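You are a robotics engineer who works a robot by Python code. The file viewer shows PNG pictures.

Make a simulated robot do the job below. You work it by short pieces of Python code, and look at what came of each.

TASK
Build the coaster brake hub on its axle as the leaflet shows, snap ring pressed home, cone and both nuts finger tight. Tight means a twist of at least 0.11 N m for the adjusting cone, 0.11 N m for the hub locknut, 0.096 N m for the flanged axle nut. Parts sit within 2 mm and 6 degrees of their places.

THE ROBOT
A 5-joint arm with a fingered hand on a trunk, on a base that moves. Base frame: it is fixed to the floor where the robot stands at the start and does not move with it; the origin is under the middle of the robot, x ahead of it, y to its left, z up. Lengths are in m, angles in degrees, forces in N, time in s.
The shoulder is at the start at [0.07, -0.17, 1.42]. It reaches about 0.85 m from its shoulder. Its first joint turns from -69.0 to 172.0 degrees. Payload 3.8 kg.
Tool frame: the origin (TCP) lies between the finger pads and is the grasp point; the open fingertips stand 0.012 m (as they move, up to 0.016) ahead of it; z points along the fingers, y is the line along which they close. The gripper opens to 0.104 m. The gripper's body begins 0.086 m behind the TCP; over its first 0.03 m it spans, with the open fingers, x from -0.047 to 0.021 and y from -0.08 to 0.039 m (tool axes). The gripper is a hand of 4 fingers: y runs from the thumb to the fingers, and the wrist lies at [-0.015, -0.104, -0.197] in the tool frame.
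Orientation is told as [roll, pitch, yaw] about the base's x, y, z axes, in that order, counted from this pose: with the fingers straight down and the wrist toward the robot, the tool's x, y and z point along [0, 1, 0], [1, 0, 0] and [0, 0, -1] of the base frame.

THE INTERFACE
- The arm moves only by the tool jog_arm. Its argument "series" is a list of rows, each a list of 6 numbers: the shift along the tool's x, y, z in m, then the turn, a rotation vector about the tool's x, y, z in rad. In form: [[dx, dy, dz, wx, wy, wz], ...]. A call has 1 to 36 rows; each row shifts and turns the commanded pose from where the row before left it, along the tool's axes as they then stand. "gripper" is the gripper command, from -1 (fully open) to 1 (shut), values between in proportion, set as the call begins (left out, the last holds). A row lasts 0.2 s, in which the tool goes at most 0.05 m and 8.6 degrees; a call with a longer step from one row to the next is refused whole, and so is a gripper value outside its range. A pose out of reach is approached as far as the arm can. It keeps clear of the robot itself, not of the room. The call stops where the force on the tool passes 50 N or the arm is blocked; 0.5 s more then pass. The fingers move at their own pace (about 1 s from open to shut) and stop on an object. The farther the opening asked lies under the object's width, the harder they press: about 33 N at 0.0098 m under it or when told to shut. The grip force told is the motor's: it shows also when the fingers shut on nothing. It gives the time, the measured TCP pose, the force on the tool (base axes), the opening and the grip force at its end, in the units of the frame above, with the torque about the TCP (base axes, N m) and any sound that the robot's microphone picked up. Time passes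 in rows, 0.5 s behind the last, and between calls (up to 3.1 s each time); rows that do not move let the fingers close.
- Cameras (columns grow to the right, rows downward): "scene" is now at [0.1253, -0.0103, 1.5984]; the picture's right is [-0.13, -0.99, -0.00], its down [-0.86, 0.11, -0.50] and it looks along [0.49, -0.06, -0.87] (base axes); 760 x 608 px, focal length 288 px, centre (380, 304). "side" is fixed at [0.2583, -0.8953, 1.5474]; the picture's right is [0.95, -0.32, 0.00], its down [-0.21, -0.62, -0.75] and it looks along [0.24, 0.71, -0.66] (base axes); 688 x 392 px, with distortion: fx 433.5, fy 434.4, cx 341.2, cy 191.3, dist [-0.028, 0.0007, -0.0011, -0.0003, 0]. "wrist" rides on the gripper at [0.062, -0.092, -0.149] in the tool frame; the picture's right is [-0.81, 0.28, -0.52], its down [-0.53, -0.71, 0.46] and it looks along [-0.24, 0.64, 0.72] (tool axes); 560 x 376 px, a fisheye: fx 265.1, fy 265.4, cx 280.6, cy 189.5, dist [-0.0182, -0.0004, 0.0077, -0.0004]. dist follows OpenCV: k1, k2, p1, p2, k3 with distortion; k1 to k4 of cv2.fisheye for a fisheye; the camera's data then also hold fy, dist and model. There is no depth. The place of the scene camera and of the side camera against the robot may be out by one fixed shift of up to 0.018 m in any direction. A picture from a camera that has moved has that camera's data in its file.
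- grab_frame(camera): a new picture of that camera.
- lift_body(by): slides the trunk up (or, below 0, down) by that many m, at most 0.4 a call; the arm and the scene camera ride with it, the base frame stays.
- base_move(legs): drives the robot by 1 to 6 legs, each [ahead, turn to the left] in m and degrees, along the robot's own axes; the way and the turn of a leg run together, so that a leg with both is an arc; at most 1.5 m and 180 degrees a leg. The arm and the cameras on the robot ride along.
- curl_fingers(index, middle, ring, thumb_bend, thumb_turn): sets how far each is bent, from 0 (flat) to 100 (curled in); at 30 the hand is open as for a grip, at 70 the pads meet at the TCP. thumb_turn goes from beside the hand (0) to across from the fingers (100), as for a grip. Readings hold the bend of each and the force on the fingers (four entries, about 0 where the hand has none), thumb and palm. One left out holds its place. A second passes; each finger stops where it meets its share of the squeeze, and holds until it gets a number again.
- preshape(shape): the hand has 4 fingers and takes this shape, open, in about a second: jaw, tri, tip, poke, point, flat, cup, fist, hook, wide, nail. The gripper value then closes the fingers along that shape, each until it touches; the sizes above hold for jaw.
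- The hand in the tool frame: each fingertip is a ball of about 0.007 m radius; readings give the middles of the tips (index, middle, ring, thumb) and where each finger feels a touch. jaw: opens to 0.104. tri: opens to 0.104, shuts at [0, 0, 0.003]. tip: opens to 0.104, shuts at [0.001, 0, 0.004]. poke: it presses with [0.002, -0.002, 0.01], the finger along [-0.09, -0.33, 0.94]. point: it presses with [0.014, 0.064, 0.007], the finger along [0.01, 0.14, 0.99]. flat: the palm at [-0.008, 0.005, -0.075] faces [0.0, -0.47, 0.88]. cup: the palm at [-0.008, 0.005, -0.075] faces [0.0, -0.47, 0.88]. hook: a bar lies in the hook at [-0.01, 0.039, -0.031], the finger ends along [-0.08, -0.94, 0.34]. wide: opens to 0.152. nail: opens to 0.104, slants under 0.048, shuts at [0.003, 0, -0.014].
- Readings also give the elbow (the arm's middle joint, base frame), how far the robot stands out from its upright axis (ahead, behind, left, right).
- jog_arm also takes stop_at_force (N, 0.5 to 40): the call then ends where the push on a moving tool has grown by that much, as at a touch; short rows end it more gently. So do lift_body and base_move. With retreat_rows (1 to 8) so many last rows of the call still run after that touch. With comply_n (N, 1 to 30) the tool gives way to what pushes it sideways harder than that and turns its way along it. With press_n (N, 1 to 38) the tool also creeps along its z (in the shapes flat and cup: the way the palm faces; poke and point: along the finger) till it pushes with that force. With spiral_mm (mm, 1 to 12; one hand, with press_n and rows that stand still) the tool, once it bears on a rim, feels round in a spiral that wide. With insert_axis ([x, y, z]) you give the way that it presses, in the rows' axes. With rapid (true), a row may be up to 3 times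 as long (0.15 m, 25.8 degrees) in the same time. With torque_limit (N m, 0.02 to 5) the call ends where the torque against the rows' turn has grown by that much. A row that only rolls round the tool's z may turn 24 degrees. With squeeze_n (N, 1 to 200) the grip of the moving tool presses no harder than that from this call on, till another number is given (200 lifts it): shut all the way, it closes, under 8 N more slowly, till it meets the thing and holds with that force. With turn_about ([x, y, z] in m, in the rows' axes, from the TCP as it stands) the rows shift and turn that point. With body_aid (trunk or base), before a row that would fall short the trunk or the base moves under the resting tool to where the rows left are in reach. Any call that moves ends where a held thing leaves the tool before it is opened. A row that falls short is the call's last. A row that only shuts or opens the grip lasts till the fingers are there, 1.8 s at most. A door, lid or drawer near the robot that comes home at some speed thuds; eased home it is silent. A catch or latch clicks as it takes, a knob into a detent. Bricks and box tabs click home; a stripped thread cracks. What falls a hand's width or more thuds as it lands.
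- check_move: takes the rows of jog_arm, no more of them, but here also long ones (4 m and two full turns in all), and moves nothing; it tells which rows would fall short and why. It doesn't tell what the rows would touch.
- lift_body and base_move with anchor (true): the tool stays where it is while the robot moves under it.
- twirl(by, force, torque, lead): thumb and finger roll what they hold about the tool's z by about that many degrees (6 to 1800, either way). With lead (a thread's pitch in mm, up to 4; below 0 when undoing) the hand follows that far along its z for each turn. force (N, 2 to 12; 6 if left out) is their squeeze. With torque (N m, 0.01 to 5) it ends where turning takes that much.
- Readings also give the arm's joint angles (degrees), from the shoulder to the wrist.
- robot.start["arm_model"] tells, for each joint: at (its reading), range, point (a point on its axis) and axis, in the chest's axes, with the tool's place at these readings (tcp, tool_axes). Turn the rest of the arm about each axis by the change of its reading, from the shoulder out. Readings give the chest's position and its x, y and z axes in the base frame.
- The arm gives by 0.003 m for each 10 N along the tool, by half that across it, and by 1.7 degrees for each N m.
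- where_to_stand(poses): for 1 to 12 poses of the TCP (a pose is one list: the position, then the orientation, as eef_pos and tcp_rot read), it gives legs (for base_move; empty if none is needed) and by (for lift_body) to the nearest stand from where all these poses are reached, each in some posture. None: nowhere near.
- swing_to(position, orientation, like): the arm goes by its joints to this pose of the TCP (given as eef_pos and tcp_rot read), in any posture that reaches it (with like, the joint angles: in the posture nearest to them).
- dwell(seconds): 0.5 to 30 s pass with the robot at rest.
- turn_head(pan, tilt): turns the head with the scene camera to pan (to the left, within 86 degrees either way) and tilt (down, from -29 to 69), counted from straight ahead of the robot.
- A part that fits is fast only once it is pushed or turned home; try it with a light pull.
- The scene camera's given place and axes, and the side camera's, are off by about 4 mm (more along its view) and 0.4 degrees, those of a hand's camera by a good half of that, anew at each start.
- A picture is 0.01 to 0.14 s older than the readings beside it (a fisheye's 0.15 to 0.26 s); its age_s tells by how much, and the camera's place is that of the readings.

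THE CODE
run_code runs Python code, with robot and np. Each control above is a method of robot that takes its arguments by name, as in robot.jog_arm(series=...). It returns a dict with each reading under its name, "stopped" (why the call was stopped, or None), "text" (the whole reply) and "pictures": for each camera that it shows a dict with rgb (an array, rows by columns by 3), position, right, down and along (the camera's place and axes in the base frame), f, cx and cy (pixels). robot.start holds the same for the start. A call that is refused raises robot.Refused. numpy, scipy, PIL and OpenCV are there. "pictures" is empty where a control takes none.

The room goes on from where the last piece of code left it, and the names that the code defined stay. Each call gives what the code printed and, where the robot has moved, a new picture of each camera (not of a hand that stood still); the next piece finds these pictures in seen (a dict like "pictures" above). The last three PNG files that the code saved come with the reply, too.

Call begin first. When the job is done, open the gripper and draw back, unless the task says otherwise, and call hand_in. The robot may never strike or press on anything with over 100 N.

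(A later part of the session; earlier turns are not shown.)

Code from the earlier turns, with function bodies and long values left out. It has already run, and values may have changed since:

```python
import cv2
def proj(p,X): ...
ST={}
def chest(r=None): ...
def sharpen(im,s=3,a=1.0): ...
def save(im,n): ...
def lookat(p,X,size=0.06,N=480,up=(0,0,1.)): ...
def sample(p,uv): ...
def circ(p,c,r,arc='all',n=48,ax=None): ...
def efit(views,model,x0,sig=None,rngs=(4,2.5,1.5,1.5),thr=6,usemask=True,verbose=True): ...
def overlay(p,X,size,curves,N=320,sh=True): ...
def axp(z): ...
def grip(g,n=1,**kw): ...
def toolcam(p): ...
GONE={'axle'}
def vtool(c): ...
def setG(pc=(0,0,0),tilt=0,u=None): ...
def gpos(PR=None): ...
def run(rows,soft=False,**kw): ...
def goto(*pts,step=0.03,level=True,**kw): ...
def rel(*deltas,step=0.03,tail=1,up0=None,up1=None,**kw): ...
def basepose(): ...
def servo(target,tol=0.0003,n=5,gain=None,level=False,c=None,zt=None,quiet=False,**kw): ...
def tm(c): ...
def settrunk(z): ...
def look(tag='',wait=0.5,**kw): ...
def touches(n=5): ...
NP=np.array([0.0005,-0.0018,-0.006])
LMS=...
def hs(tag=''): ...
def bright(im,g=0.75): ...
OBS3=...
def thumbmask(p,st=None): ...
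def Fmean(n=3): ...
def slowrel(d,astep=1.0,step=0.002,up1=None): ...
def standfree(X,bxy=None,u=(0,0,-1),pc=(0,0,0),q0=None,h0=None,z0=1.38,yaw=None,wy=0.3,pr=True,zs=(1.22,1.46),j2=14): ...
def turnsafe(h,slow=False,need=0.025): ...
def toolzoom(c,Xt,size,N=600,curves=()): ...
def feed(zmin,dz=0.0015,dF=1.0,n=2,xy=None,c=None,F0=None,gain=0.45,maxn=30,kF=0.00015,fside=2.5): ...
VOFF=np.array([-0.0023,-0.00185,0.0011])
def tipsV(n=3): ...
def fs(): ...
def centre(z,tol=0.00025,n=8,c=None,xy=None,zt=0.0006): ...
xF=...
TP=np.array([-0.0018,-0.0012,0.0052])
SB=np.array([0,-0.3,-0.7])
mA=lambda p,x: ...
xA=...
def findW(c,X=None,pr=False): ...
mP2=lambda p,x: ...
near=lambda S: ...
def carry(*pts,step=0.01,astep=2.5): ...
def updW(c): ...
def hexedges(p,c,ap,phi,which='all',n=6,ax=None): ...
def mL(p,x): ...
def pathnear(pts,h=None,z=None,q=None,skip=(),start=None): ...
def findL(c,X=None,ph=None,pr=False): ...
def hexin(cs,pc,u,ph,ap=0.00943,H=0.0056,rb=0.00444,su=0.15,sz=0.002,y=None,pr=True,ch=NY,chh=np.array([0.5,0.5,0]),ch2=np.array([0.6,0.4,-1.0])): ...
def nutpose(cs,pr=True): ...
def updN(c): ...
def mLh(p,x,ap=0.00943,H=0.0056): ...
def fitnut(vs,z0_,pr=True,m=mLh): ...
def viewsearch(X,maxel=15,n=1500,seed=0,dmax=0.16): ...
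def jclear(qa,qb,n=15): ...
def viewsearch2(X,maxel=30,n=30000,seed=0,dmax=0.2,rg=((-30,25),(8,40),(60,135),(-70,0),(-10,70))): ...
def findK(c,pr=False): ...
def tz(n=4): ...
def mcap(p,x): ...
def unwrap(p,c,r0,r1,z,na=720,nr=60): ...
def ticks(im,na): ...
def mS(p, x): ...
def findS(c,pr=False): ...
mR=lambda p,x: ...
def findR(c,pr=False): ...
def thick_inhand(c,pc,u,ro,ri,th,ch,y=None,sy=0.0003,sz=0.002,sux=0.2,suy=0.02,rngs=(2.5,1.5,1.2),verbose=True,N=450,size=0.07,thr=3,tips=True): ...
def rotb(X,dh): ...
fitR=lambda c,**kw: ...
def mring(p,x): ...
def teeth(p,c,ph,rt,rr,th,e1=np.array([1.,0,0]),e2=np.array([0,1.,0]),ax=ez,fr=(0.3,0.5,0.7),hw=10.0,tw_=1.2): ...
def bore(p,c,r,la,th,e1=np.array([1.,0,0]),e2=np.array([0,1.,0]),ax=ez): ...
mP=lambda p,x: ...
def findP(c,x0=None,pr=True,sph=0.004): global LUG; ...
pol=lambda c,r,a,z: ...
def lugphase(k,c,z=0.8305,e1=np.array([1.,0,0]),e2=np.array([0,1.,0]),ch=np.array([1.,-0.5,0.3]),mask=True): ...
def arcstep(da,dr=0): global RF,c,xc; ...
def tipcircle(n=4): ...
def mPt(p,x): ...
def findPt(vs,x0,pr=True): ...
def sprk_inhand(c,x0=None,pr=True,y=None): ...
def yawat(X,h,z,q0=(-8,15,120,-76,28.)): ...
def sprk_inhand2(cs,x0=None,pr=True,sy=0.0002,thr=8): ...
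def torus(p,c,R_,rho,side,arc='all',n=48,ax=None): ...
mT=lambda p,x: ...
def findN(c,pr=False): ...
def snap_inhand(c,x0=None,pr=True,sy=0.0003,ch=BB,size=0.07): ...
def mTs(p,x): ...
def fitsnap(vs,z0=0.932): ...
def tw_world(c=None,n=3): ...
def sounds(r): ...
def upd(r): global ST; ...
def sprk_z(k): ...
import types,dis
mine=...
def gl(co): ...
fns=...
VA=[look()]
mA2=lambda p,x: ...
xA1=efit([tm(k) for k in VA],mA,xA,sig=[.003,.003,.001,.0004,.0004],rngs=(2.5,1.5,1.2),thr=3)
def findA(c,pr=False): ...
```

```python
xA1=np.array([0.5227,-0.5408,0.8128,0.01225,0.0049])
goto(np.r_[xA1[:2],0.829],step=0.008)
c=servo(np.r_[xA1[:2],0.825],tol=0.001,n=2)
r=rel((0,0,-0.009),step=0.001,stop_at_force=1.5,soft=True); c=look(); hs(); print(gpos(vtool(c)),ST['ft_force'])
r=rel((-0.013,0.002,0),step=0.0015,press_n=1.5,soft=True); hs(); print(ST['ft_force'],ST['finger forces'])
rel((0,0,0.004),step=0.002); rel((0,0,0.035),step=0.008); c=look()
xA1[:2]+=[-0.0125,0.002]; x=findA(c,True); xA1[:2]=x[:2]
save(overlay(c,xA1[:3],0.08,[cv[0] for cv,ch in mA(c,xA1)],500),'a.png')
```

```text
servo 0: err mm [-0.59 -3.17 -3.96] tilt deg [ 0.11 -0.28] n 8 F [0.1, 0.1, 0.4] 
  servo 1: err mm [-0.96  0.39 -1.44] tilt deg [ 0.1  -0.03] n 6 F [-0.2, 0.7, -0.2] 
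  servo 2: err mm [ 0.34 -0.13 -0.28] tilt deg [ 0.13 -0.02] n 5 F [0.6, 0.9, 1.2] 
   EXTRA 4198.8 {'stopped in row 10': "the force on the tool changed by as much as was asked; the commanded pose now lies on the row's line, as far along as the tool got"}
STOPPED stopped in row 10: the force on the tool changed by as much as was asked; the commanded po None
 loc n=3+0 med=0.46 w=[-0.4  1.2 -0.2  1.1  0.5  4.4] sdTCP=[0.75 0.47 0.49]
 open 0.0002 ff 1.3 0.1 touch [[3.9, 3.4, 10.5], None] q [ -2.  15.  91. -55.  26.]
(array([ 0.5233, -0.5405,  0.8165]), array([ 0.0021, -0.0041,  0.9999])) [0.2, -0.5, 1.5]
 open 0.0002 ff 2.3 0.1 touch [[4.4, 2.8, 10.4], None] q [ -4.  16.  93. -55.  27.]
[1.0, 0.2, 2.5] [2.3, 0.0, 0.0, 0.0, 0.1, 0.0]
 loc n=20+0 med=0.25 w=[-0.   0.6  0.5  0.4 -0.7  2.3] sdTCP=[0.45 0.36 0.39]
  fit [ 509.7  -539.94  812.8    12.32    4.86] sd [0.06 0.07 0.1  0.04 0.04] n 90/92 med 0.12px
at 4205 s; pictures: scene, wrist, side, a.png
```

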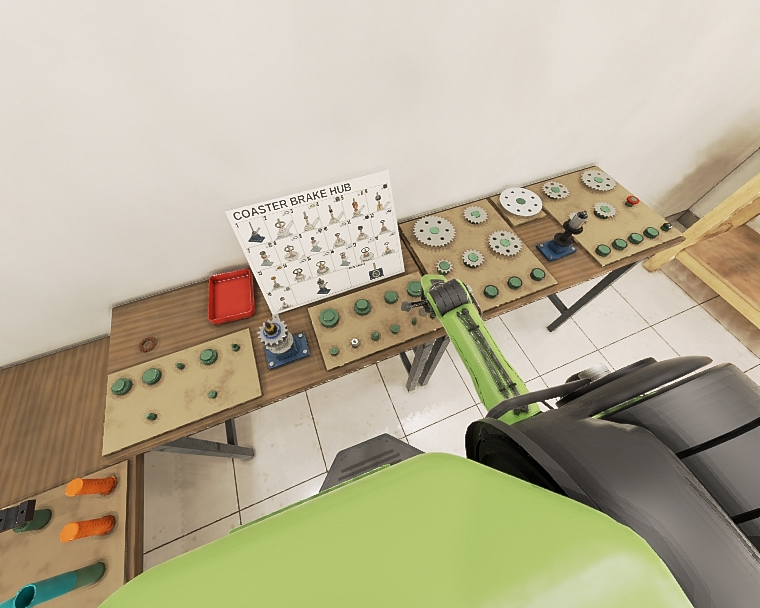

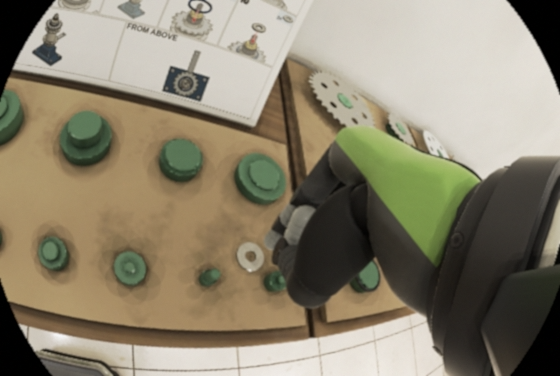

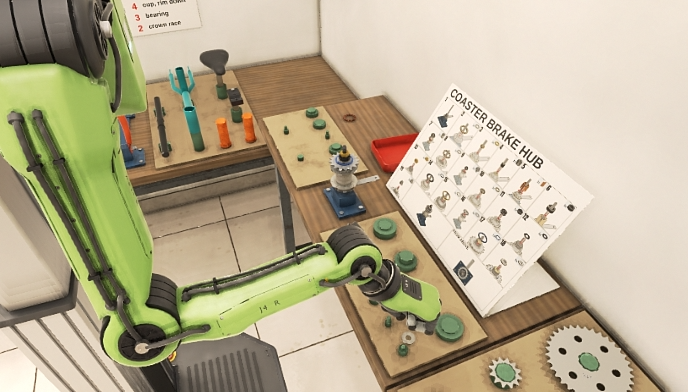

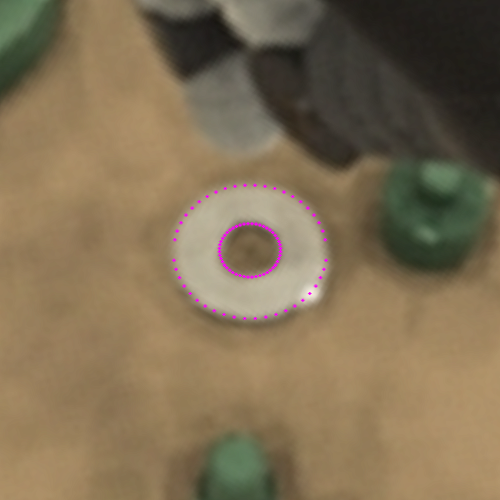

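```python
upd(robot.preshape(shape='nail')); grip(0.46,7,squeeze_n=5); T=tipsV(4); print(ST['opening'],np.round(T[[0,3]]*1000,1))
setG(NP,u=(np.sin(np.radians(2.5)),-0.008,-1))
pathnear([np.r_[xA1[:2],0.84],np.r_[xA1[:2],0.8102]])
goto(np.r_[xA1[:2],0.84],step=0.01)
c=servo(lambda c:np.r_[findA(c)[:2],0.84],tol=0.001,n=2,level=True,zt=0.002)
rel((0,0,-0.022),step=0.003,stop_at_force=2)
c=servo(lambda c:np.r_[findA(c)[:2],0.8155],tol=0.0004,n=5,zt=0.001)
r=rel((0,0,-0.009),step=0.001,stop_at_force=1.5,soft=True); hs('touch')
run([[0]*6]*6,press_n=3); hs('pressed'); print(ST['finger forces']); c=look(); x=findA(c,True); print(gpos(vtool(c)))
save(sharpen(bright(lookat(c,xA1[:3],0.08,500)),3),'a.png')
```

```text
0.0288 [[  0.1  19.  -13. ]
 [  0.1 -23.2 -14.2]]
[ 0.51 -0.54  0.84] q [ -5.  16.  96. -58.  32.] yaw -24 cond 3.6 err 0.0 {}
[ 0.51 -0.54  0.81] q [ -4.  15.  90. -52.  30.] yaw -23 cond 3.7 err 0.0 {'pegLW': 11, 'pegAW': 11, 'pegK': 9}
  servo 0: err mm [-0.74 -1.68 -0.4 ] tilt deg [-0.18 -0.06] n 14 F [0.3, 0.2, 0.1] ('target', array([ 509.4, -540.2,  840. ]))
  servo 1: err mm [-0.31 -0.26 -0.01] tilt deg [-0.29 -0.  ] n 14 F [-0.7, 0.8, -0.3] ('target', array([ 509.3, -540.1,  840. ]))
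  servo 0: err mm [-1.17  0.51 -1.25] tilt deg [-0.12 -0.08] n 2 F [0.7, -0.8, -0.1] ('target', array([ 508.4, -540.9,  815.5]))
  servo 1: err mm [ 0.46  0.2  -0.65] tilt deg [-0.18 -0.13] n 2 F [-1.5, 0.4, -1.1] ('target', array([ 510.2, -540.7,  815.5]))
  servo 2: err mm [ 0.47  0.02 -0.64] tilt deg [-0.19 -0.14] n 2 F [0.7, -0.6, 0.1] ('target', array([ 510.2, -540.8,  815.5]))
  servo 3: err mm [ 0.47  0.04 -0.66] tilt deg [-0.19 -0.13] n 2 F [-0.3, -0.3, -0.1] ('target', array([ 510.2, -540.8,  815.5]))
  servo 4: err mm [ 0.43  0.12 -0.64] tilt deg [-0.19 -0.13] n 2 F [-0.5, 0.0, 0.2] ('target', array([ 510.2, -540.7,  815.5]))
  servo 5: err mm [-1.03 -1.22 -2.  ] tilt deg [-0.13  0.15] n 2 F [-0.3, 0.0, 1.6] ('target', array([ 510.2, -541.5,  815.5]))
touch open 0.0288 ff 0.2 0.0 touch [None, None] q [ -4.  15.  89. -51.  30.]
pressed open 0.0277 ff 3.5 1.2 touch [[5.9, 16.9, -7.2], [-1.2, -19.9, -7.4]] q [ -4.  15.  89. -51.  30.]
[3.5, 0.0, 0.1, 0.0, 1.2, 0.1]
 loc failed
  fit [ 508.96 -541.15  812.8    12.28    4.89] sd [0.08 0.08 0.1  0.05 0.05] n 66/92 med 0.21px
(array([ 0.5099, -0.54  ,  0.8086]), array([-0.0073, -0.0004,  0.9999]))
at 4225 s; pictures: scene, wrist, side, a.png
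```

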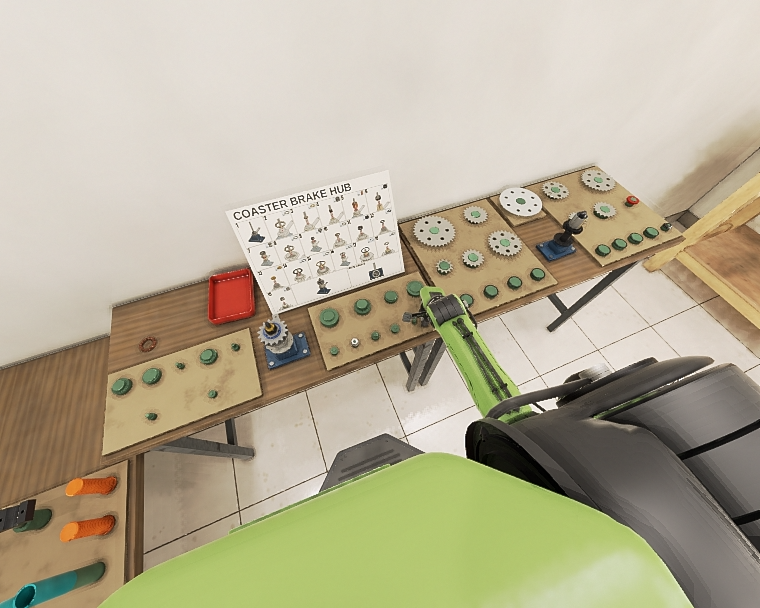

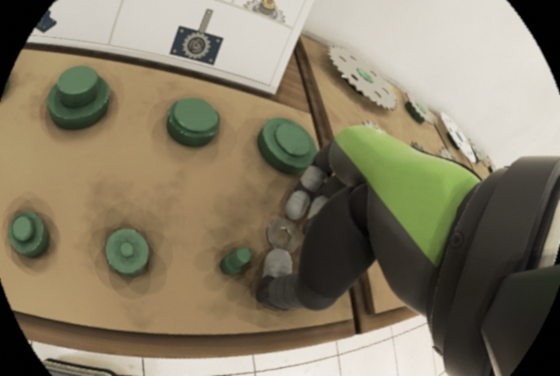

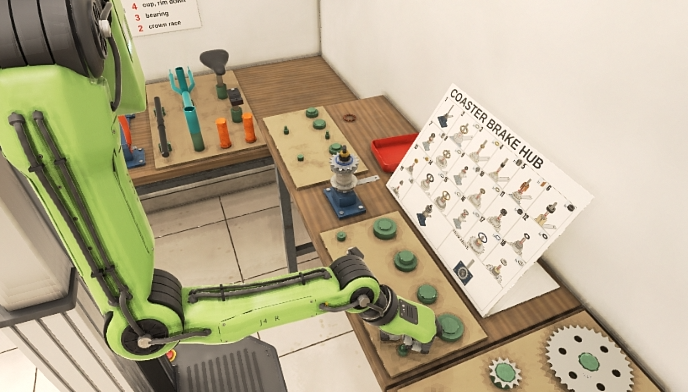

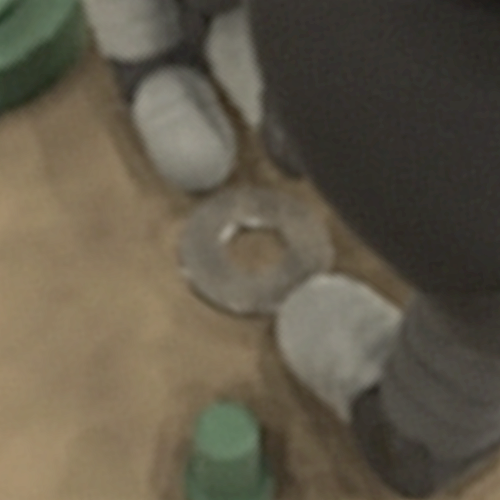

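```python
def wash_inhand(c,x0,pr=True,sy=0.002,sz=0.0002,su=0.0001,thr=5,size=0.045):
    """x: top centre, ux, uy; edges found against the washer's own colour"""
    x0=np.array(x0,float); tc=dict(toolcam(c)); M=thumbmask(c).copy()
    for t,rr in zip(np.array(c['raw']['st']['fingertips'])+VOFF,(0.0078,0.0078,0.0078,0.009)):
        uv=proj(tc,t[None])[0]; cv2.circle(M,(int(round(uv[0])),int(round(uv[1]))),int(np.ceil(rr/np.linalg.norm(t-tc['position'])*265)),0,-1)
    axf=lambda x:np.array([x[3]*100,x[4]*100,-1.])/np.linalg.norm([x[3]*100,x[4]*100,1])
    col=np.median(sample(tc,proj(tc,circ(tc,x0[:3],0.0087,'all',24,axf(x0))[0])),0)
    D=np.linalg.norm(np.asarray(tc['rgb'],float)-col,axis=2)
    tc={k:v for k,v in tc.items() if k in('position','right','down','along','f','fy','cx','cy','dist','model')or not isinstance(v,np.ndarray) or v.ndim<2}
    tc['rgb']=np.clip(np.dstack([D]*3),0,255).astype(np.uint8); tc['mask']=M; one=np.ones(3)/3
    def m(p,x):
        ax=axf(x); return [(circ(p,x[:3],0.01225+x[5],(80,280),48,ax),one),(circ(p,x[:3]-ax*x[6],0.01225+x[5],(-70,70),48,ax),one),(circ(p,x[:3],0.005-x[5],(-90,90),24,ax),-one)]
    x=efit([tc],m,np.r_[x0,0,0.001],sig=[.002,sy,sz,su,0.0001,0.0002,0.001],rngs=(2.5,1.5,1.2),thr=thr,verbose=False)
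    if pr: print('  washer top',np.round(x[:3]*1000,2),'u',np.round(x[3:5]*100,3),'dr,side',np.round(x[5:]*1000,2))
    return x[:5],toolzoom(c,x[:3],size,500,[cv[0] for cv,ch in m(tc,x)])
a=wash_inhand(c,[-0.0005,-0.002,-0.0089,0.00044,-0.00008]); save(a[1],'a.png'); print(touches(4))
```

```text
washer top [-0.89 -1.03 -8.94] u [ 0.04  -0.011] dr,side [ 0.25 -0.1 ]
(array([ 5.8, 17.3, -6.4]), None, array([-0.4, -1.3, -4.8]))
at 4227 s; pictures: scene, wrist, side, a.png
```

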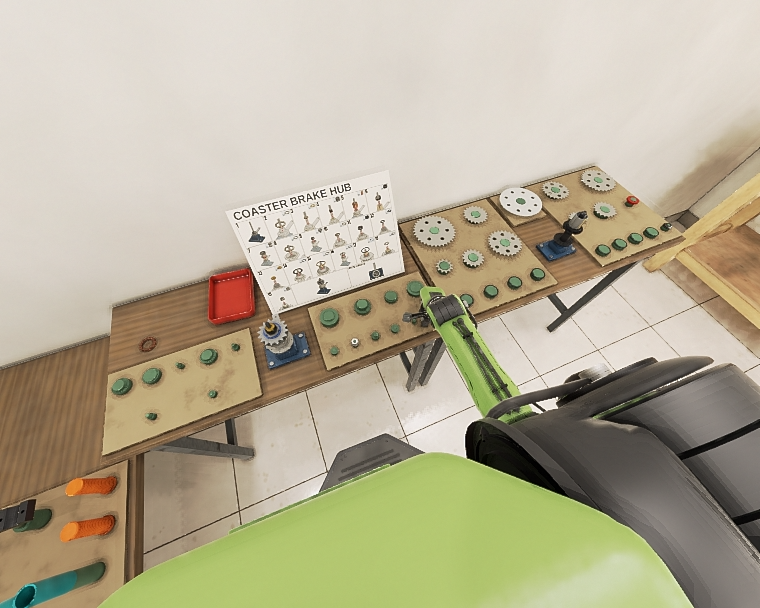

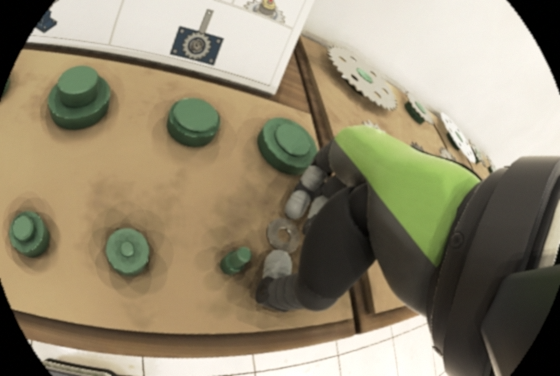

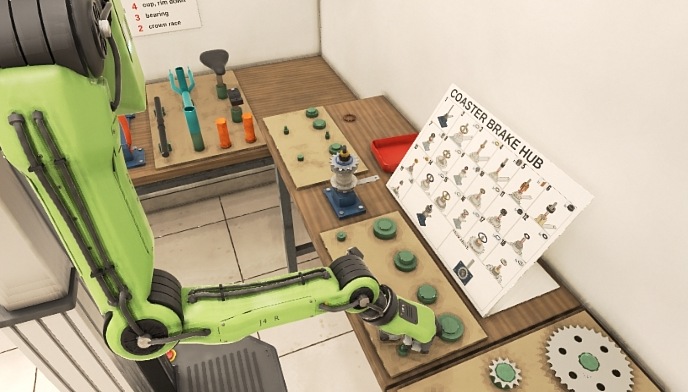

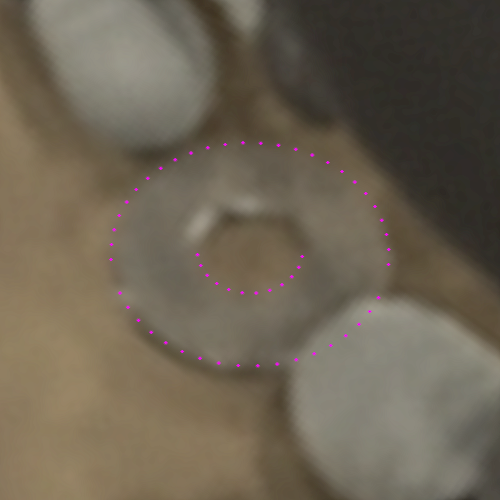

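```python
run([[0]*6]*10,gripper=0.9,squeeze_n=5,press_n=3); hs('shut')
slowrel((0,0,0.003),step=0.001); hs('up3')
slowrel((0,0,0.003),step=0.001); hs('up6')
t=touches(5); print(t); c=look(verbose=False)
yW=(t[0][1]+t[1][1])/2000+VOFF[1]
XW=np.array([-0.0009,yW,-0.008,0.00044,-0.00005])
a=wash_inhand(c,XW,sy=0.0002,sz=0.002,su=0.002)
robot.dwell(seconds=8); rel((0,0,0.008),(0,0,-0.008),(0,0,0.008),(0,0,-0.008),step=0.008); c=look(verbose=False); b=wash_inhand(c,XW,sy=0.0002,sz=0.002,su=0.002); hs()
save(np.hstack([a[1],b[1]]),'a.png')
```

```text
shut open 0.0212 ff 5.3 3.7 touch [[2.6, 13.6, -8.1], [0.9, -11.8, -8.0]] q [ -4.  15.  89. -51.  30.]
up3 open 0.0205 ff 4.5 4.5 touch [[0.7, 13.2, -8.9], [1.7, -11.7, -7.9]] q [ -4.  15.  89. -52.  30.]
up6 open 0.0205 ff 4.5 4.4 touch [[1.2, 13.0, -8.4], [1.8, -12.3, -6.8]] q [ -4.  16.  90. -52.  31.]
(array([ 0.9, 12.1, -7.8]), array([  1.3, -13. ,  -7.9]), array([-0. ,  0. ,  0.1]))
  washer top [-1.03 -2.34 -9.04] u [ 0.029 -0.005] dr,side [0.3  0.64]
  washer top [-0.46 -2.29 -8.89] u [ 0.064 -0.002] dr,side [0.17 0.69]
 open 0.0201 ff 3.1 3.0 touch [[1.2, 11.8, -7.8], [1.4, -13.4, -8.0]] q [ -4.  16.  90. -52.  31.]
at 4244 s; pictures: scene, wrist, side, a.png
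```

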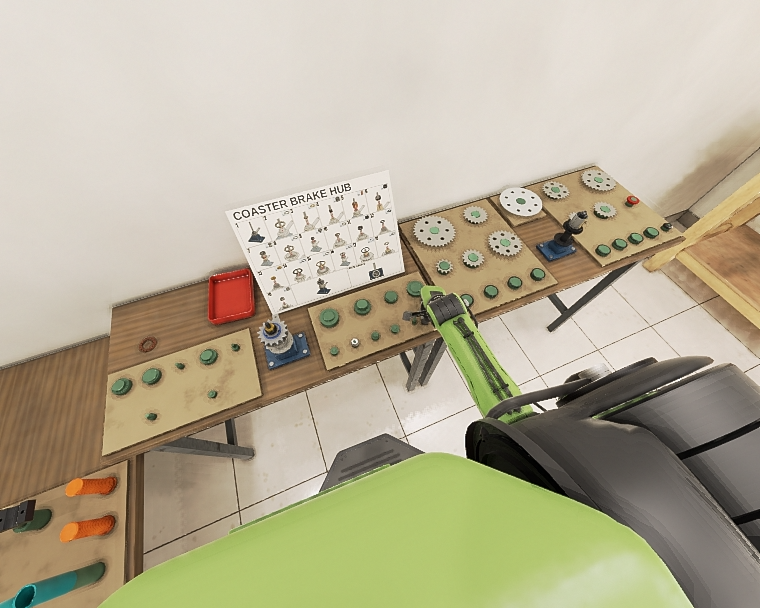

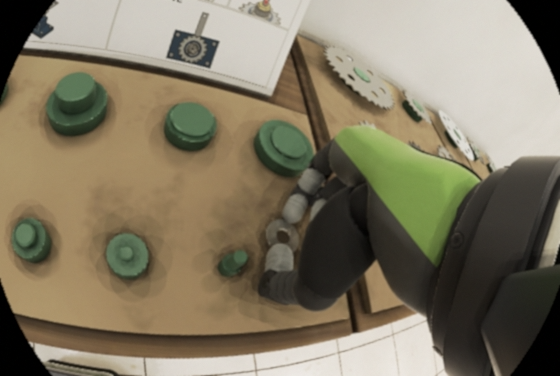

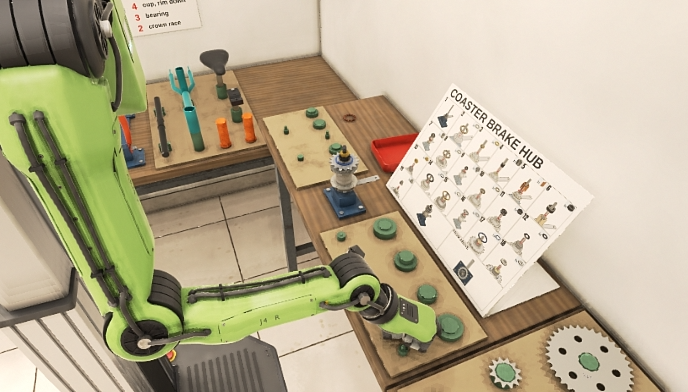

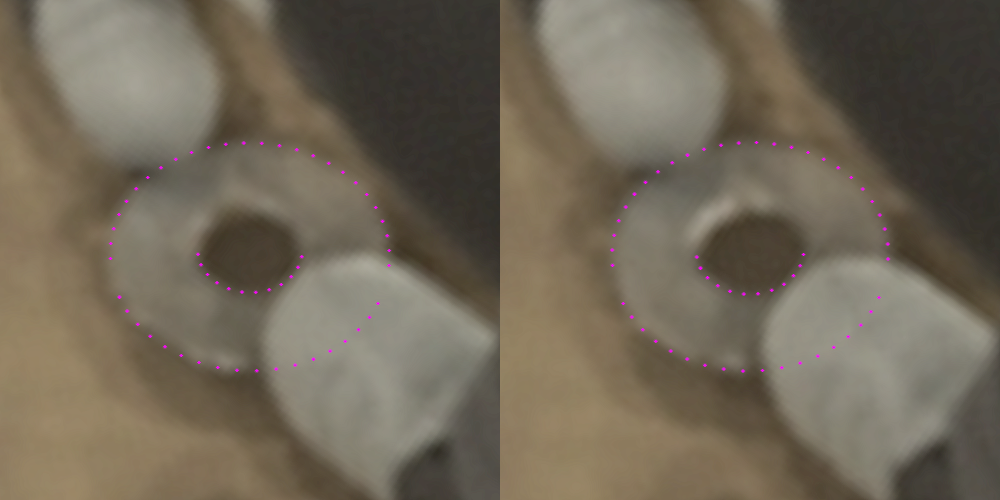

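```python
GONE.add('axw'); XW=b[0].copy()
setG((-0.0007,-0.0023,-0.0077),u=(0.045,0,-1))
bx,by,bh=basepose(); X=np.array([0.465,-0.50,0.975]); print([np.round(rotb(X,d_),3) for d_ in (0,15,30,42.5-bh)])
carry((0.51,-0.54,0.865),step=0.005,astep=1.5); hs()
carry(X,step=0.007,astep=1.5); c=look(verbose=False); wash_inhand(c,XW,sy=0.0002,sz=0.002,su=0.002); hs()
r=upd(robot.lift_body(by=float(1.405-chest()[0][2]),stop_at_force=25)); print(r['stopped'],gpos()); hs()
turnsafe(42.5,slow=True); print(basepose(),gpos()); hs()
c=look(); a=wash_inhand(c,XW,sy=0.0002,sz=0.002,su=0.002); save(a[1],'a.png')
```

```text
[array([ 0.465, -0.5  ,  0.975]), array([ 0.512, -0.383,  0.975]), array([ 0.528, -0.258,  0.975]), array([ 0.517, -0.163,  0.975])]
 open 0.0201 ff 3.0 3.0 touch [[1.5, 11.7, -7.2], [2.7, -13.6, -8.1]] q [ -5.  17. 101. -63.  33.]
  washer top [-0.77 -2.32 -8.6 ] u [ 0.096 -0.006] dr,side [-0.05  1.83]
 open 0.0198 ff 3.1 3.0 touch [[0.2, 12.0, -8.1], [2.1, -12.8, -8.1]] q [ -8.  17. 128. -86.  33.]
None (array([ 0.4663, -0.5018,  0.9983]), array([-0.0011,  0.0019,  1.    ]))
 open 0.0198 ff 3.1 3.0 touch [[0.9, 11.9, -7.9], [2.3, -12.8, -8.7]] q [ -8.  17. 128. -86.  33.]
turn clear 0.031
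(np.float64(0.0446), np.float64(-0.2628), np.float64(42.14265257471842)) (array([ 0.5187, -0.1654,  0.9998]), array([-0.0009,  0.0029,  1.    ]))
 open 0.0198 ff 2.5 2.5 touch [[0.9, 12.2, -8.4], [1.7, -13.8, -7.9]] q [ -8.  17. 128. -86.  33.]
 loc n=40+0 med=0.59 w=[ 0.2  0.3 -0.6  1.5  0.6  2.6] sdTCP=[0.28 0.26 0.26]
  washer top [-0.25 -2.31 -8.77] u [ 0.049 -0.002] dr,side [-0.05 -0.84]
at 4260 s; pictures: scene, wrist, side, a.png
```

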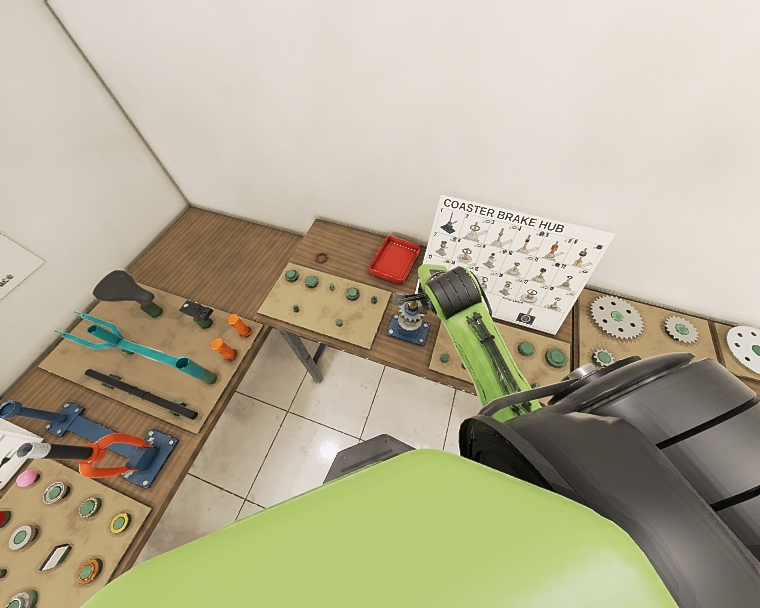

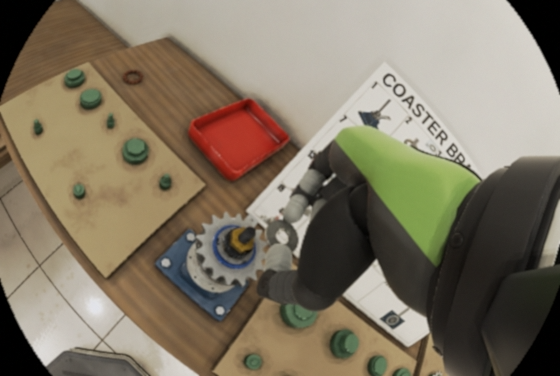

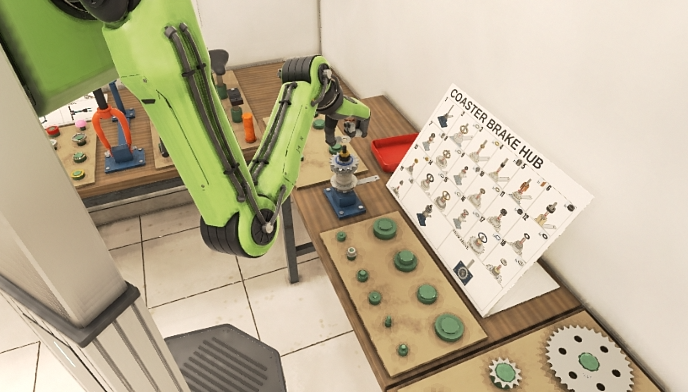

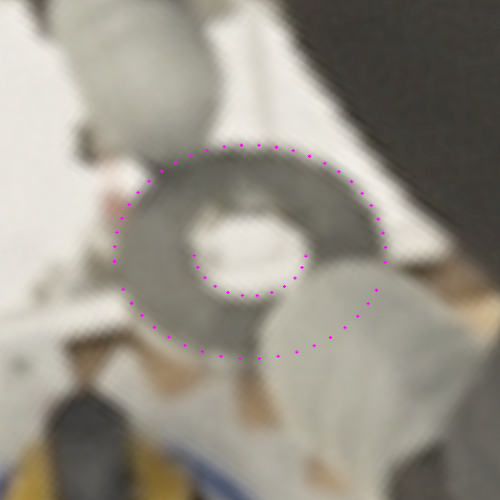

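```python
grip(1.0,3,squeeze_n=5); hs()
slowrel(axp(0.988)-gpos(vtool(c))[0],step=0.004,astep=1.5)
c=servo(axp(0.977),tol=0.0006,n=3,level=True,zt=0.001)
t=touches(8); print(t); XW[1]=(t[0][1]+t[1][1])/2000+VOFF[1]; hs()
c=look(verbose=False); a=wash_inhand(c,XW,sy=0.0002,sz=0.002,su=0.001); c2=look(verbose=False); b=wash_inhand(c2,XW,sy=0.0002,sz=0.002,su=0.001)
save(np.hstack([a[1],b[1],sharpen(bright(lookat(c,axp(0.972),0.045,500),0.6),3)]),'a.png')
```

```text
open 0.0198 ff 2.6 2.6 touch [[1.1, 12.2, -7.7], [1.1, -13.0, -7.3]] q [ -8.  17. 128. -86.  33.]
  servo 0: err mm [  0.51   0.8  -10.77] tilt deg [ 0.04 -0.24] n 41 F [-0.8, 0.0, -0.1] 
  servo 1: err mm [-0.54 -0.54 -0.03] tilt deg [-0.03 -0.27] n 44 F [0.7, 0.1, -0.1] 
  servo 2: err mm [ 0.26 -0.34  0.12] tilt deg [-0.01 -0.2 ] n 43 F [-0.2, 0.5, -0.6] 
(array([ 0.8, 12.3, -7.7]), array([  1.9, -12.7,  -7.6]), array([-0.1,  0. ,  0.1]))
 open 0.0189 ff 2.2 2.2 touch [[0.2, 12.9, -7.1], [1.5, -11.8, -7.5]] q [ -7.  14. 123. -81.  28.]
  washer top [-0.54 -2.03 -8.87] u [0.022 0.002] dr,side [-0.22 -0.22]
  washer top [-0.54 -2.03 -8.9 ] u [0.02  0.002] dr,side [-0.23 -0.15]
at 4270 s; pictures: scene, wrist, side, a.png
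```

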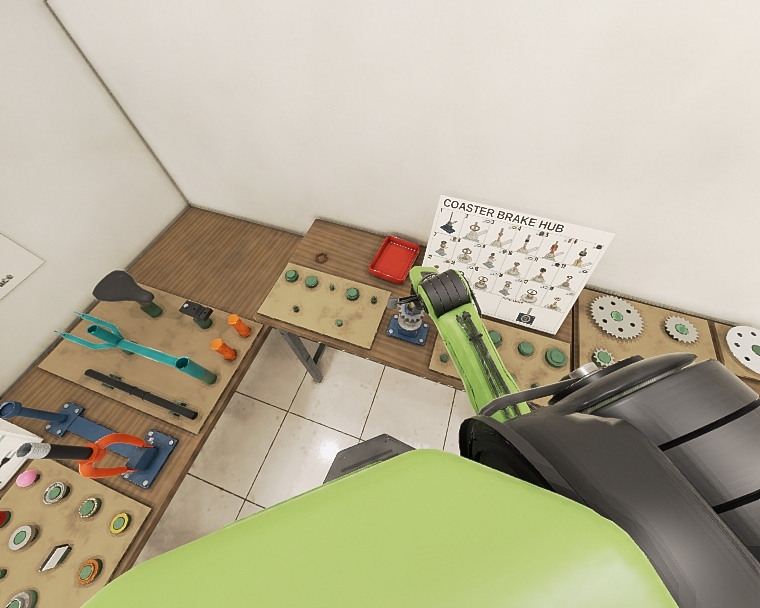

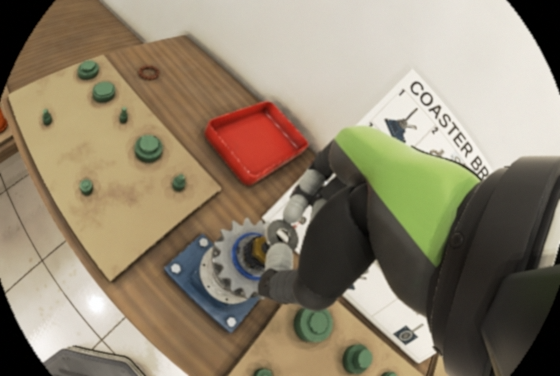

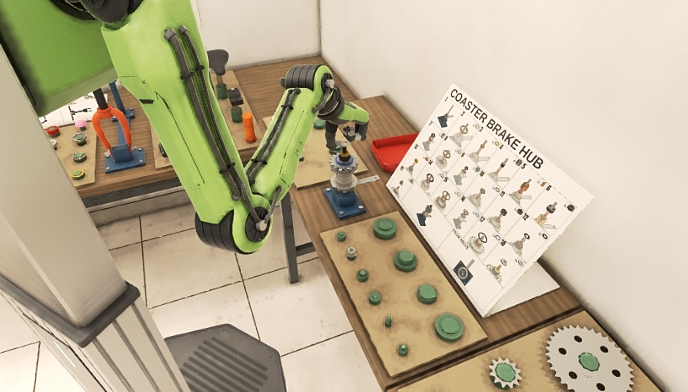

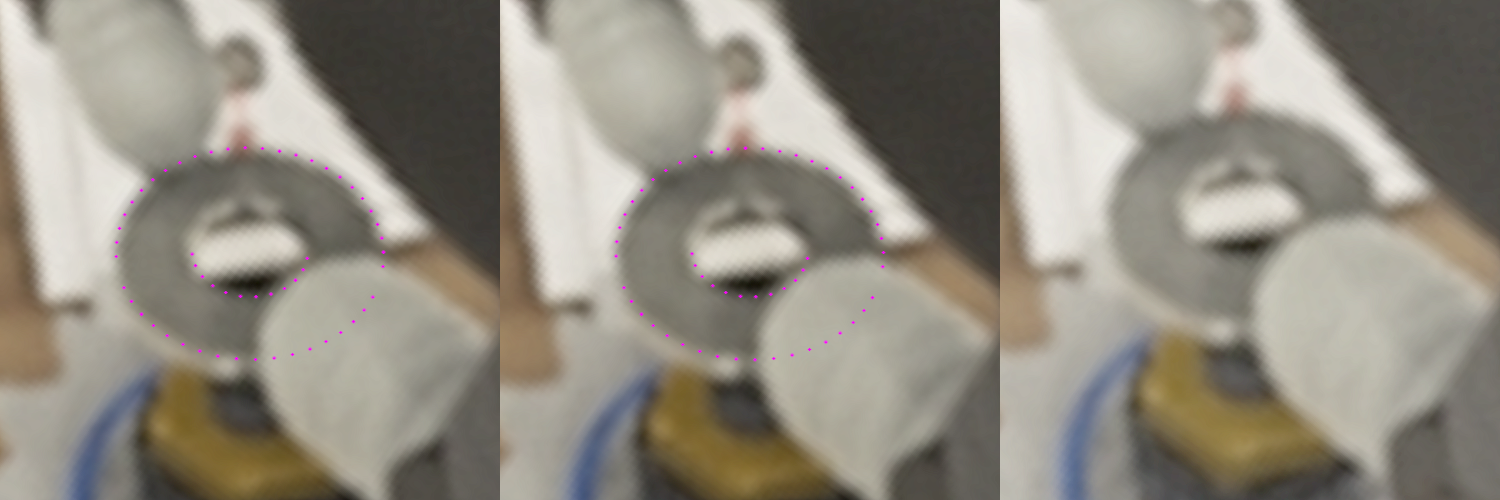

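```python
setG((-0.0006,-0.00205,-0.0064),u=(0.035,0,-1))
c=centre(0.9715,tol=0.00025,zt=0.0007,n=7,c=c2); F0=Fmean(4)
c=feed(0.9625,dz=0.0008,dF=0.7,F0=F0,c=c,n=2,fside=1.5)
a=wash_inhand(c,XW,sy=0.0002,sz=0.002,su=0.002); hs()
save(np.hstack([a[1],sharpen(bright(lookat(c,axp(0.966),0.045,500),0.6),3)]),'a.png')
```

```text
centred in 7 err [ 0.81 -0.16 -0.18] tilt [ 0.2  -0.78] F [0.1, 0.2, 0.4] ff 3.0 2.9
  z 971.45 off axis [-0.15  0.  ] dF [ 0.24 -0.4   0.08] ff 2.0 2.0 0.0186
  z 970.13 off axis [-0.11 -0.37] dF [ 0.32  0.04 -0.04] ff 3.4 3.2 0.0195
  z 970.19 off axis [-0.14 -0.25] dF [ 0.09 -0.12 -0.32] ff 3.3 3.2 0.0195
  z 968.96 off axis [-0.02 -0.47] dF [ 0.12 -0.02 -0.36] ff 3.3 3.2 0.0195
  z 968.16 off axis [0.01 0.43] dF [ 0.18 -0.09 -0.2 ] ff 3.3 3.2 0.0195
  z 968.09 off axis [0.08 0.24] dF [ 0.24 -0.24 -0.15] ff 3.4 3.2 0.0195
  z 966.88 off axis [ 0.28 -0.06] dF [ 0.12 -0.03 -0.06] ff 3.3 3.2 0.0195
  z 965.52 off axis [ 0.42 -0.17] dF [ 0.37  0.01 -0.3 ] ff 3.4 3.2 0.0195
  z 964.65 off axis [0.22 0.21] dF [ 0.06  0.15 -0.19] ff 3.2 3.1 0.0196
  z 963.61 off axis [0.16 0.36] dF [-0.1   0.1  -0.42] ff 3.3 3.3 0.0196
  z 963.66 off axis [0.24 0.28] dF [ 0.13 -0.32 -0.18] ff 3.3 3.3 0.0196
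  z 962.37 off axis [-0.47 -0.11] dF [0.96 0.21 0.33] ff 3.6 2.7 0.0194
  washer top [-0.84 -2.05 -8.45] u [ 0.077 -0.003] dr,side [0.08 2.42]
 open 0.0194 ff 3.6 2.7 touch [[1.7, 11.8, -7.8], [2.0, -12.8, -7.2]] q [ -8.  14. 121. -78.  27.]
at 4298 s; pictures: scene, wrist, side, a.png
```

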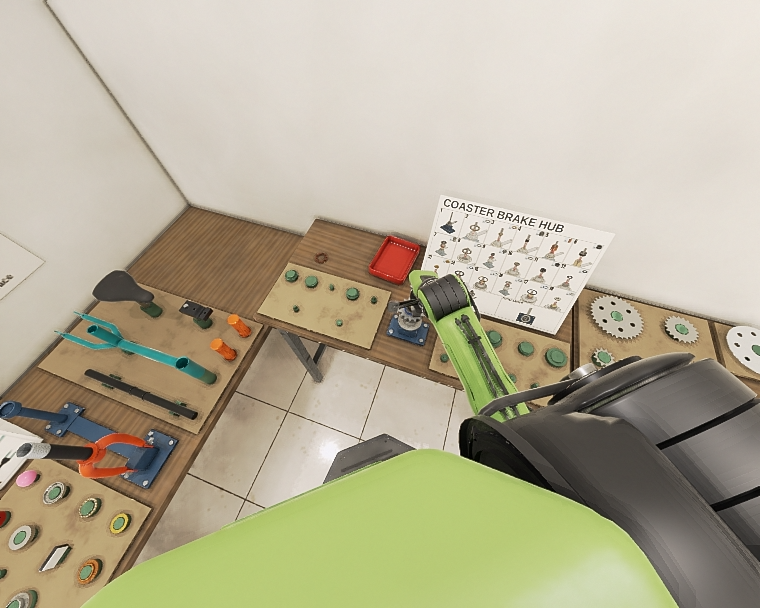

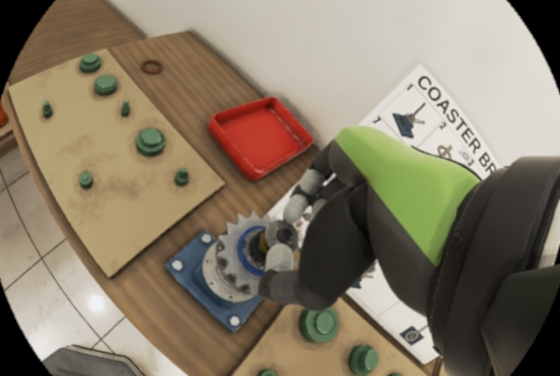

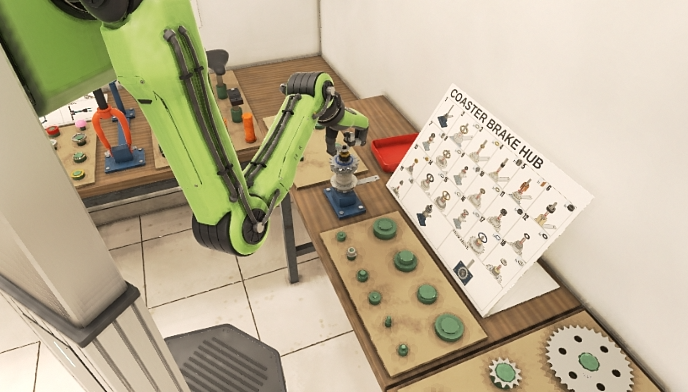

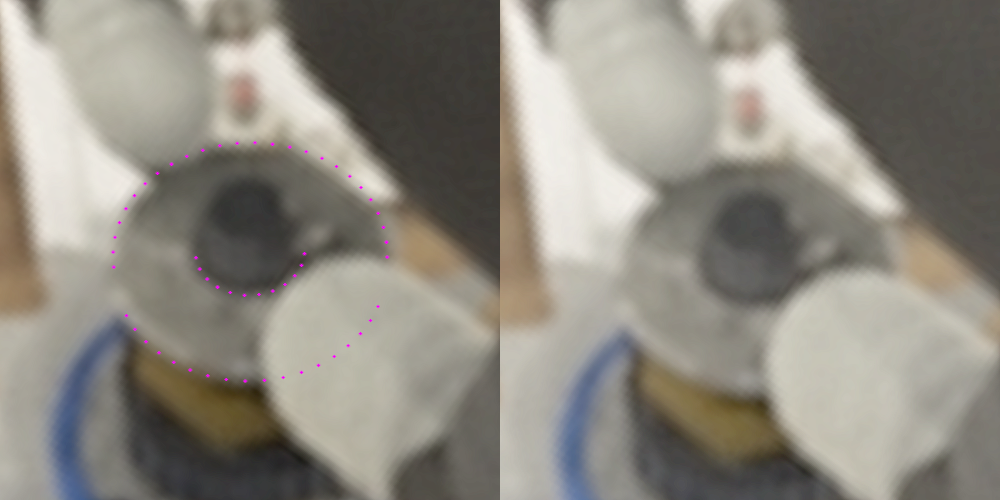

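```python
c=feed(0.9535,dz=0.0013,dF=0.9,F0=F0,c=c,n=2,fside=2.0); hs()
grip(0.4,5); hs(); print(ST['finger forces']); c1=look()
rel((0,0,0.008),step=0.002,stop_at_force=3); c2=look()
rel((0,0,0.03),step=0.006,stop_at_force=3); c3=look()
save(np.hstack([sharpen(bright(lookat(k,axp(0.954),0.06,520),0.6),3) for k in (c1,c2,c3)]),'a.png')
```

```text
z 961.13 off axis [-0.48 -0.18] dF [ 0.29 -0.09 -0.04] ff 3.4 3.1 0.0194
  z 959.70 off axis [-0.23 -0.01] dF [ 0.08 -0.14  0.02] ff 3.1 3.2 0.0194
  z 958.44 off axis [-0.17 -0.19] dF [-0.06 -0.16 -0.29] ff 3.2 3.2 0.0194
  z 957.47 off axis [-0.02 -0.23] dF [ 0.26  0.   -0.32] ff 3.2 3.1 0.0194
  z 956.29 off axis [ 0.03 -0.33] dF [0.18 0.   0.19] ff 3.1 3.1 0.0194
  z 954.53 off axis [0.01 0.  ] dF [ 0.09 -0.06  0.01] ff 3.3 3.1 0.0194
  z 954.02 off axis [-0.26  0.51] dF [ 0.45 -0.09 -0.13] ff 3.4 3.2 0.0194
  z 953.46 off axis [-0.1  0.4] dF [ 0.19 -0.19  0.22] ff 3.2 3.1 0.0194
 open 0.0194 ff 3.2 3.1 touch [[1.0, 11.7, -8.1], [2.2, -12.4, -6.6]] q [ -8.  14. 119. -76.  27.]
 open 0.031 ff 0.2 0.1 touch [None, None] q [ -8.  14. 119. -76.  27.]
[0.2, 0.0, 0.1, 0.0, 0.1, 0.1]
 loc n=48+18 med=0.44 w=[-0.5  0.7  0.2  1.9 -0.6  2.4] sdTCP=[0.12 0.12 0.14]
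 loc n=44+16 med=0.50 w=[-0.2  0.3 -0.4  1.9 -0.5  1.4] sdTCP=[0.17 0.15 0.18]
 loc n=43+0 med=0.66 w=[-0.   0.5  0.3  2.   0.4  0.4] sdTCP=[0.27 0.25 0.25]
at 4317 s; pictures: scene, wrist, side, a.png
```

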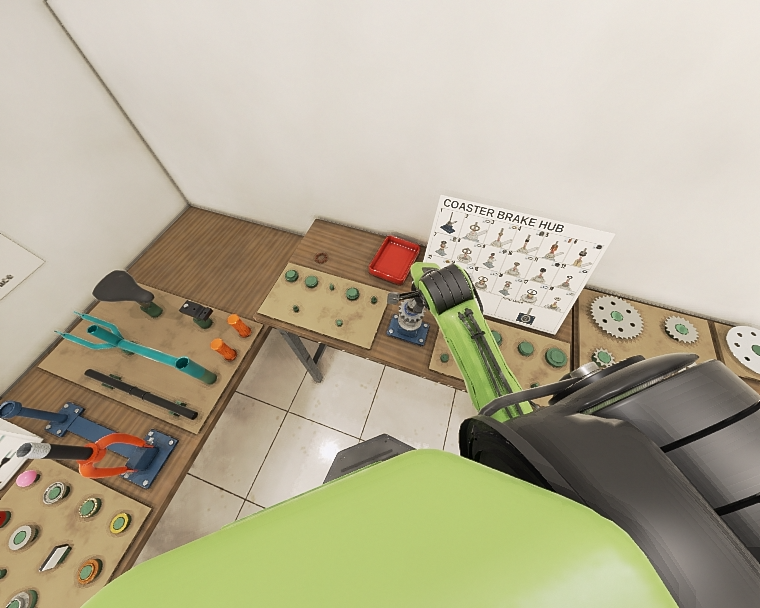

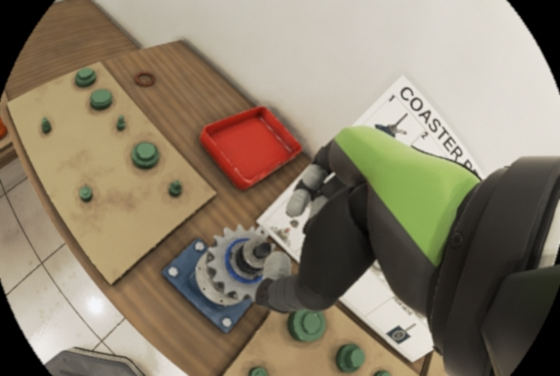

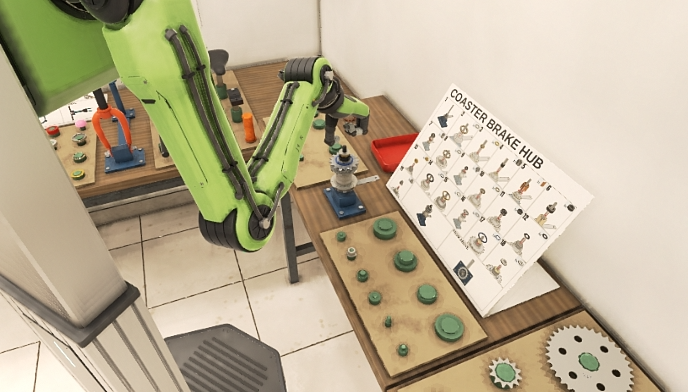

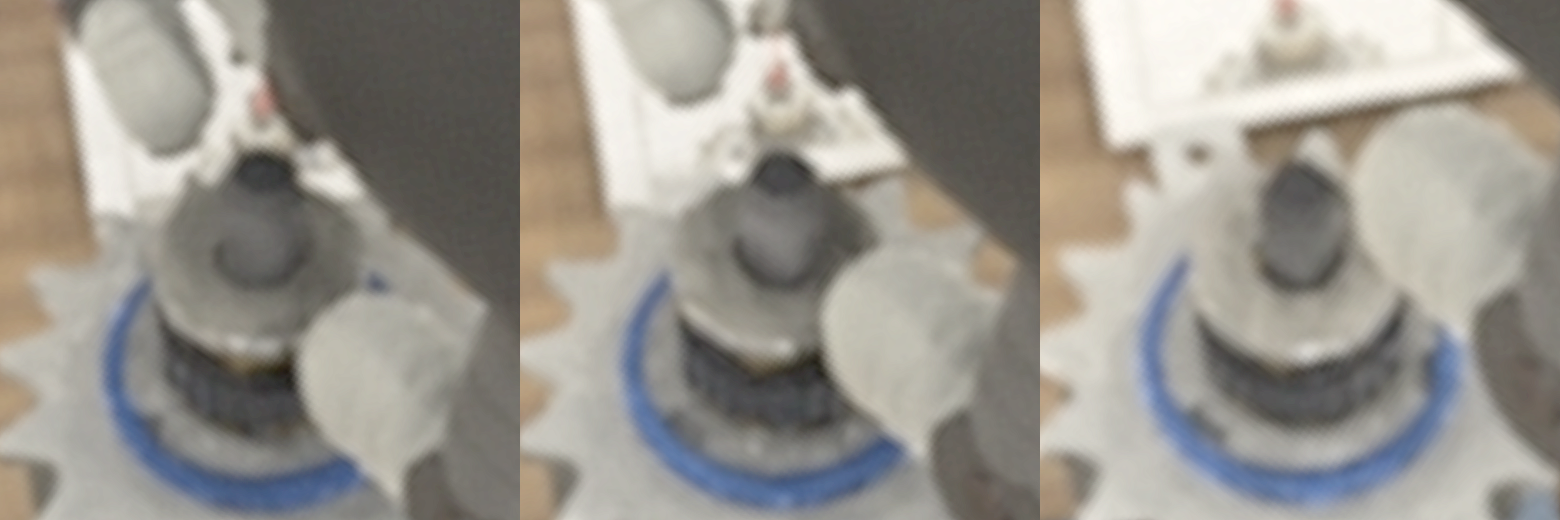

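```python
rel((0,0,0.015),step=0.01)
upd(robot.preshape(shape='tip')); grip(0.35,6,squeeze_n=8); setG(TP,tilt=0); print(TP,gpos())
print(np.round(xF*1000,2),OBS3['flnut'],OBS3['pegF'],OBS3['pegC'],OBS3['pegBS'])
XF=np.r_[xF[:2],0.8305]
for yw in (0,12,25): q,h,z=standfree(XF,pc=TP,u=(0,0,-1),yaw=yw)
turnsafe(25); settrunk(1.385)
pathnear([(0.48,-0.34,0.90),XF+[0,-0.02,0.03],XF+[0,0,0.02],XF])
```

```text
[-0.0018 -0.0012  0.0052] (array([ 0.5244, -0.1494,  0.9945]), array([ 0.0115, -0.0422,  0.999 ]))
[ 476.93 -326.07  832.7     4.6   822.43   10.55] [(0.4769, -0.3261, 0.0106, 0.82, 0.833)] [(0.4769, -0.3261, 0.0095, 0.8, 0.8215), (0.4769, -0.3261, 0.0038, 0.8, 0.834)] [(0.474, -0.2673, 0.0102, 0.8, 0.8215), (0.474, -0.2673, 0.003, 0.8, 0.825)] [(0.4799, -0.3847, 0.0105, 0.8, 0.8215), (0.4799, -0.3847, 0.0056, 0.8, 0.8256)]
[ 0.477 -0.326  0.83 ] cost 7.4 q [-33.  36. 131. -69.  56.] h 36.5 z 1.294 yaw 8.9 cond 5.2 {}
[ 0.477 -0.326  0.83 ] cost 1.4 q [-21.  14. 112. -55.  22.] h 25.2 z 1.38 yaw 12.7 cond 3.4 {}
[ 0.477 -0.326  0.83 ] cost 1.7 q [-34.  28.  99. -32.  40.] h 42.7 z 1.444 yaw 25.0 cond 3.6 {}
turn clear 0.038
[ 0.48 -0.34  0.9 ] q [-22.  19. 124. -68.  31.] yaw 7 cond 3.9 err 0.0 {}
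[ 0.477 -0.346  0.86 ] q [-23.  19. 117. -59.  29.] yaw 9 cond 3.9 err 0.0 {}
[ 0.477 -0.326  0.85 ] q [-22.  15. 115. -58.  23.] yaw 12 cond 3.6 err 0.0 {}
[ 0.477 -0.326  0.83 ] q [-21.  14. 111. -54.  22.] yaw 13 cond 3.4 err 0.0 {'flnut': 12}
at 4323 s; pictures: scene, wrist, side
```

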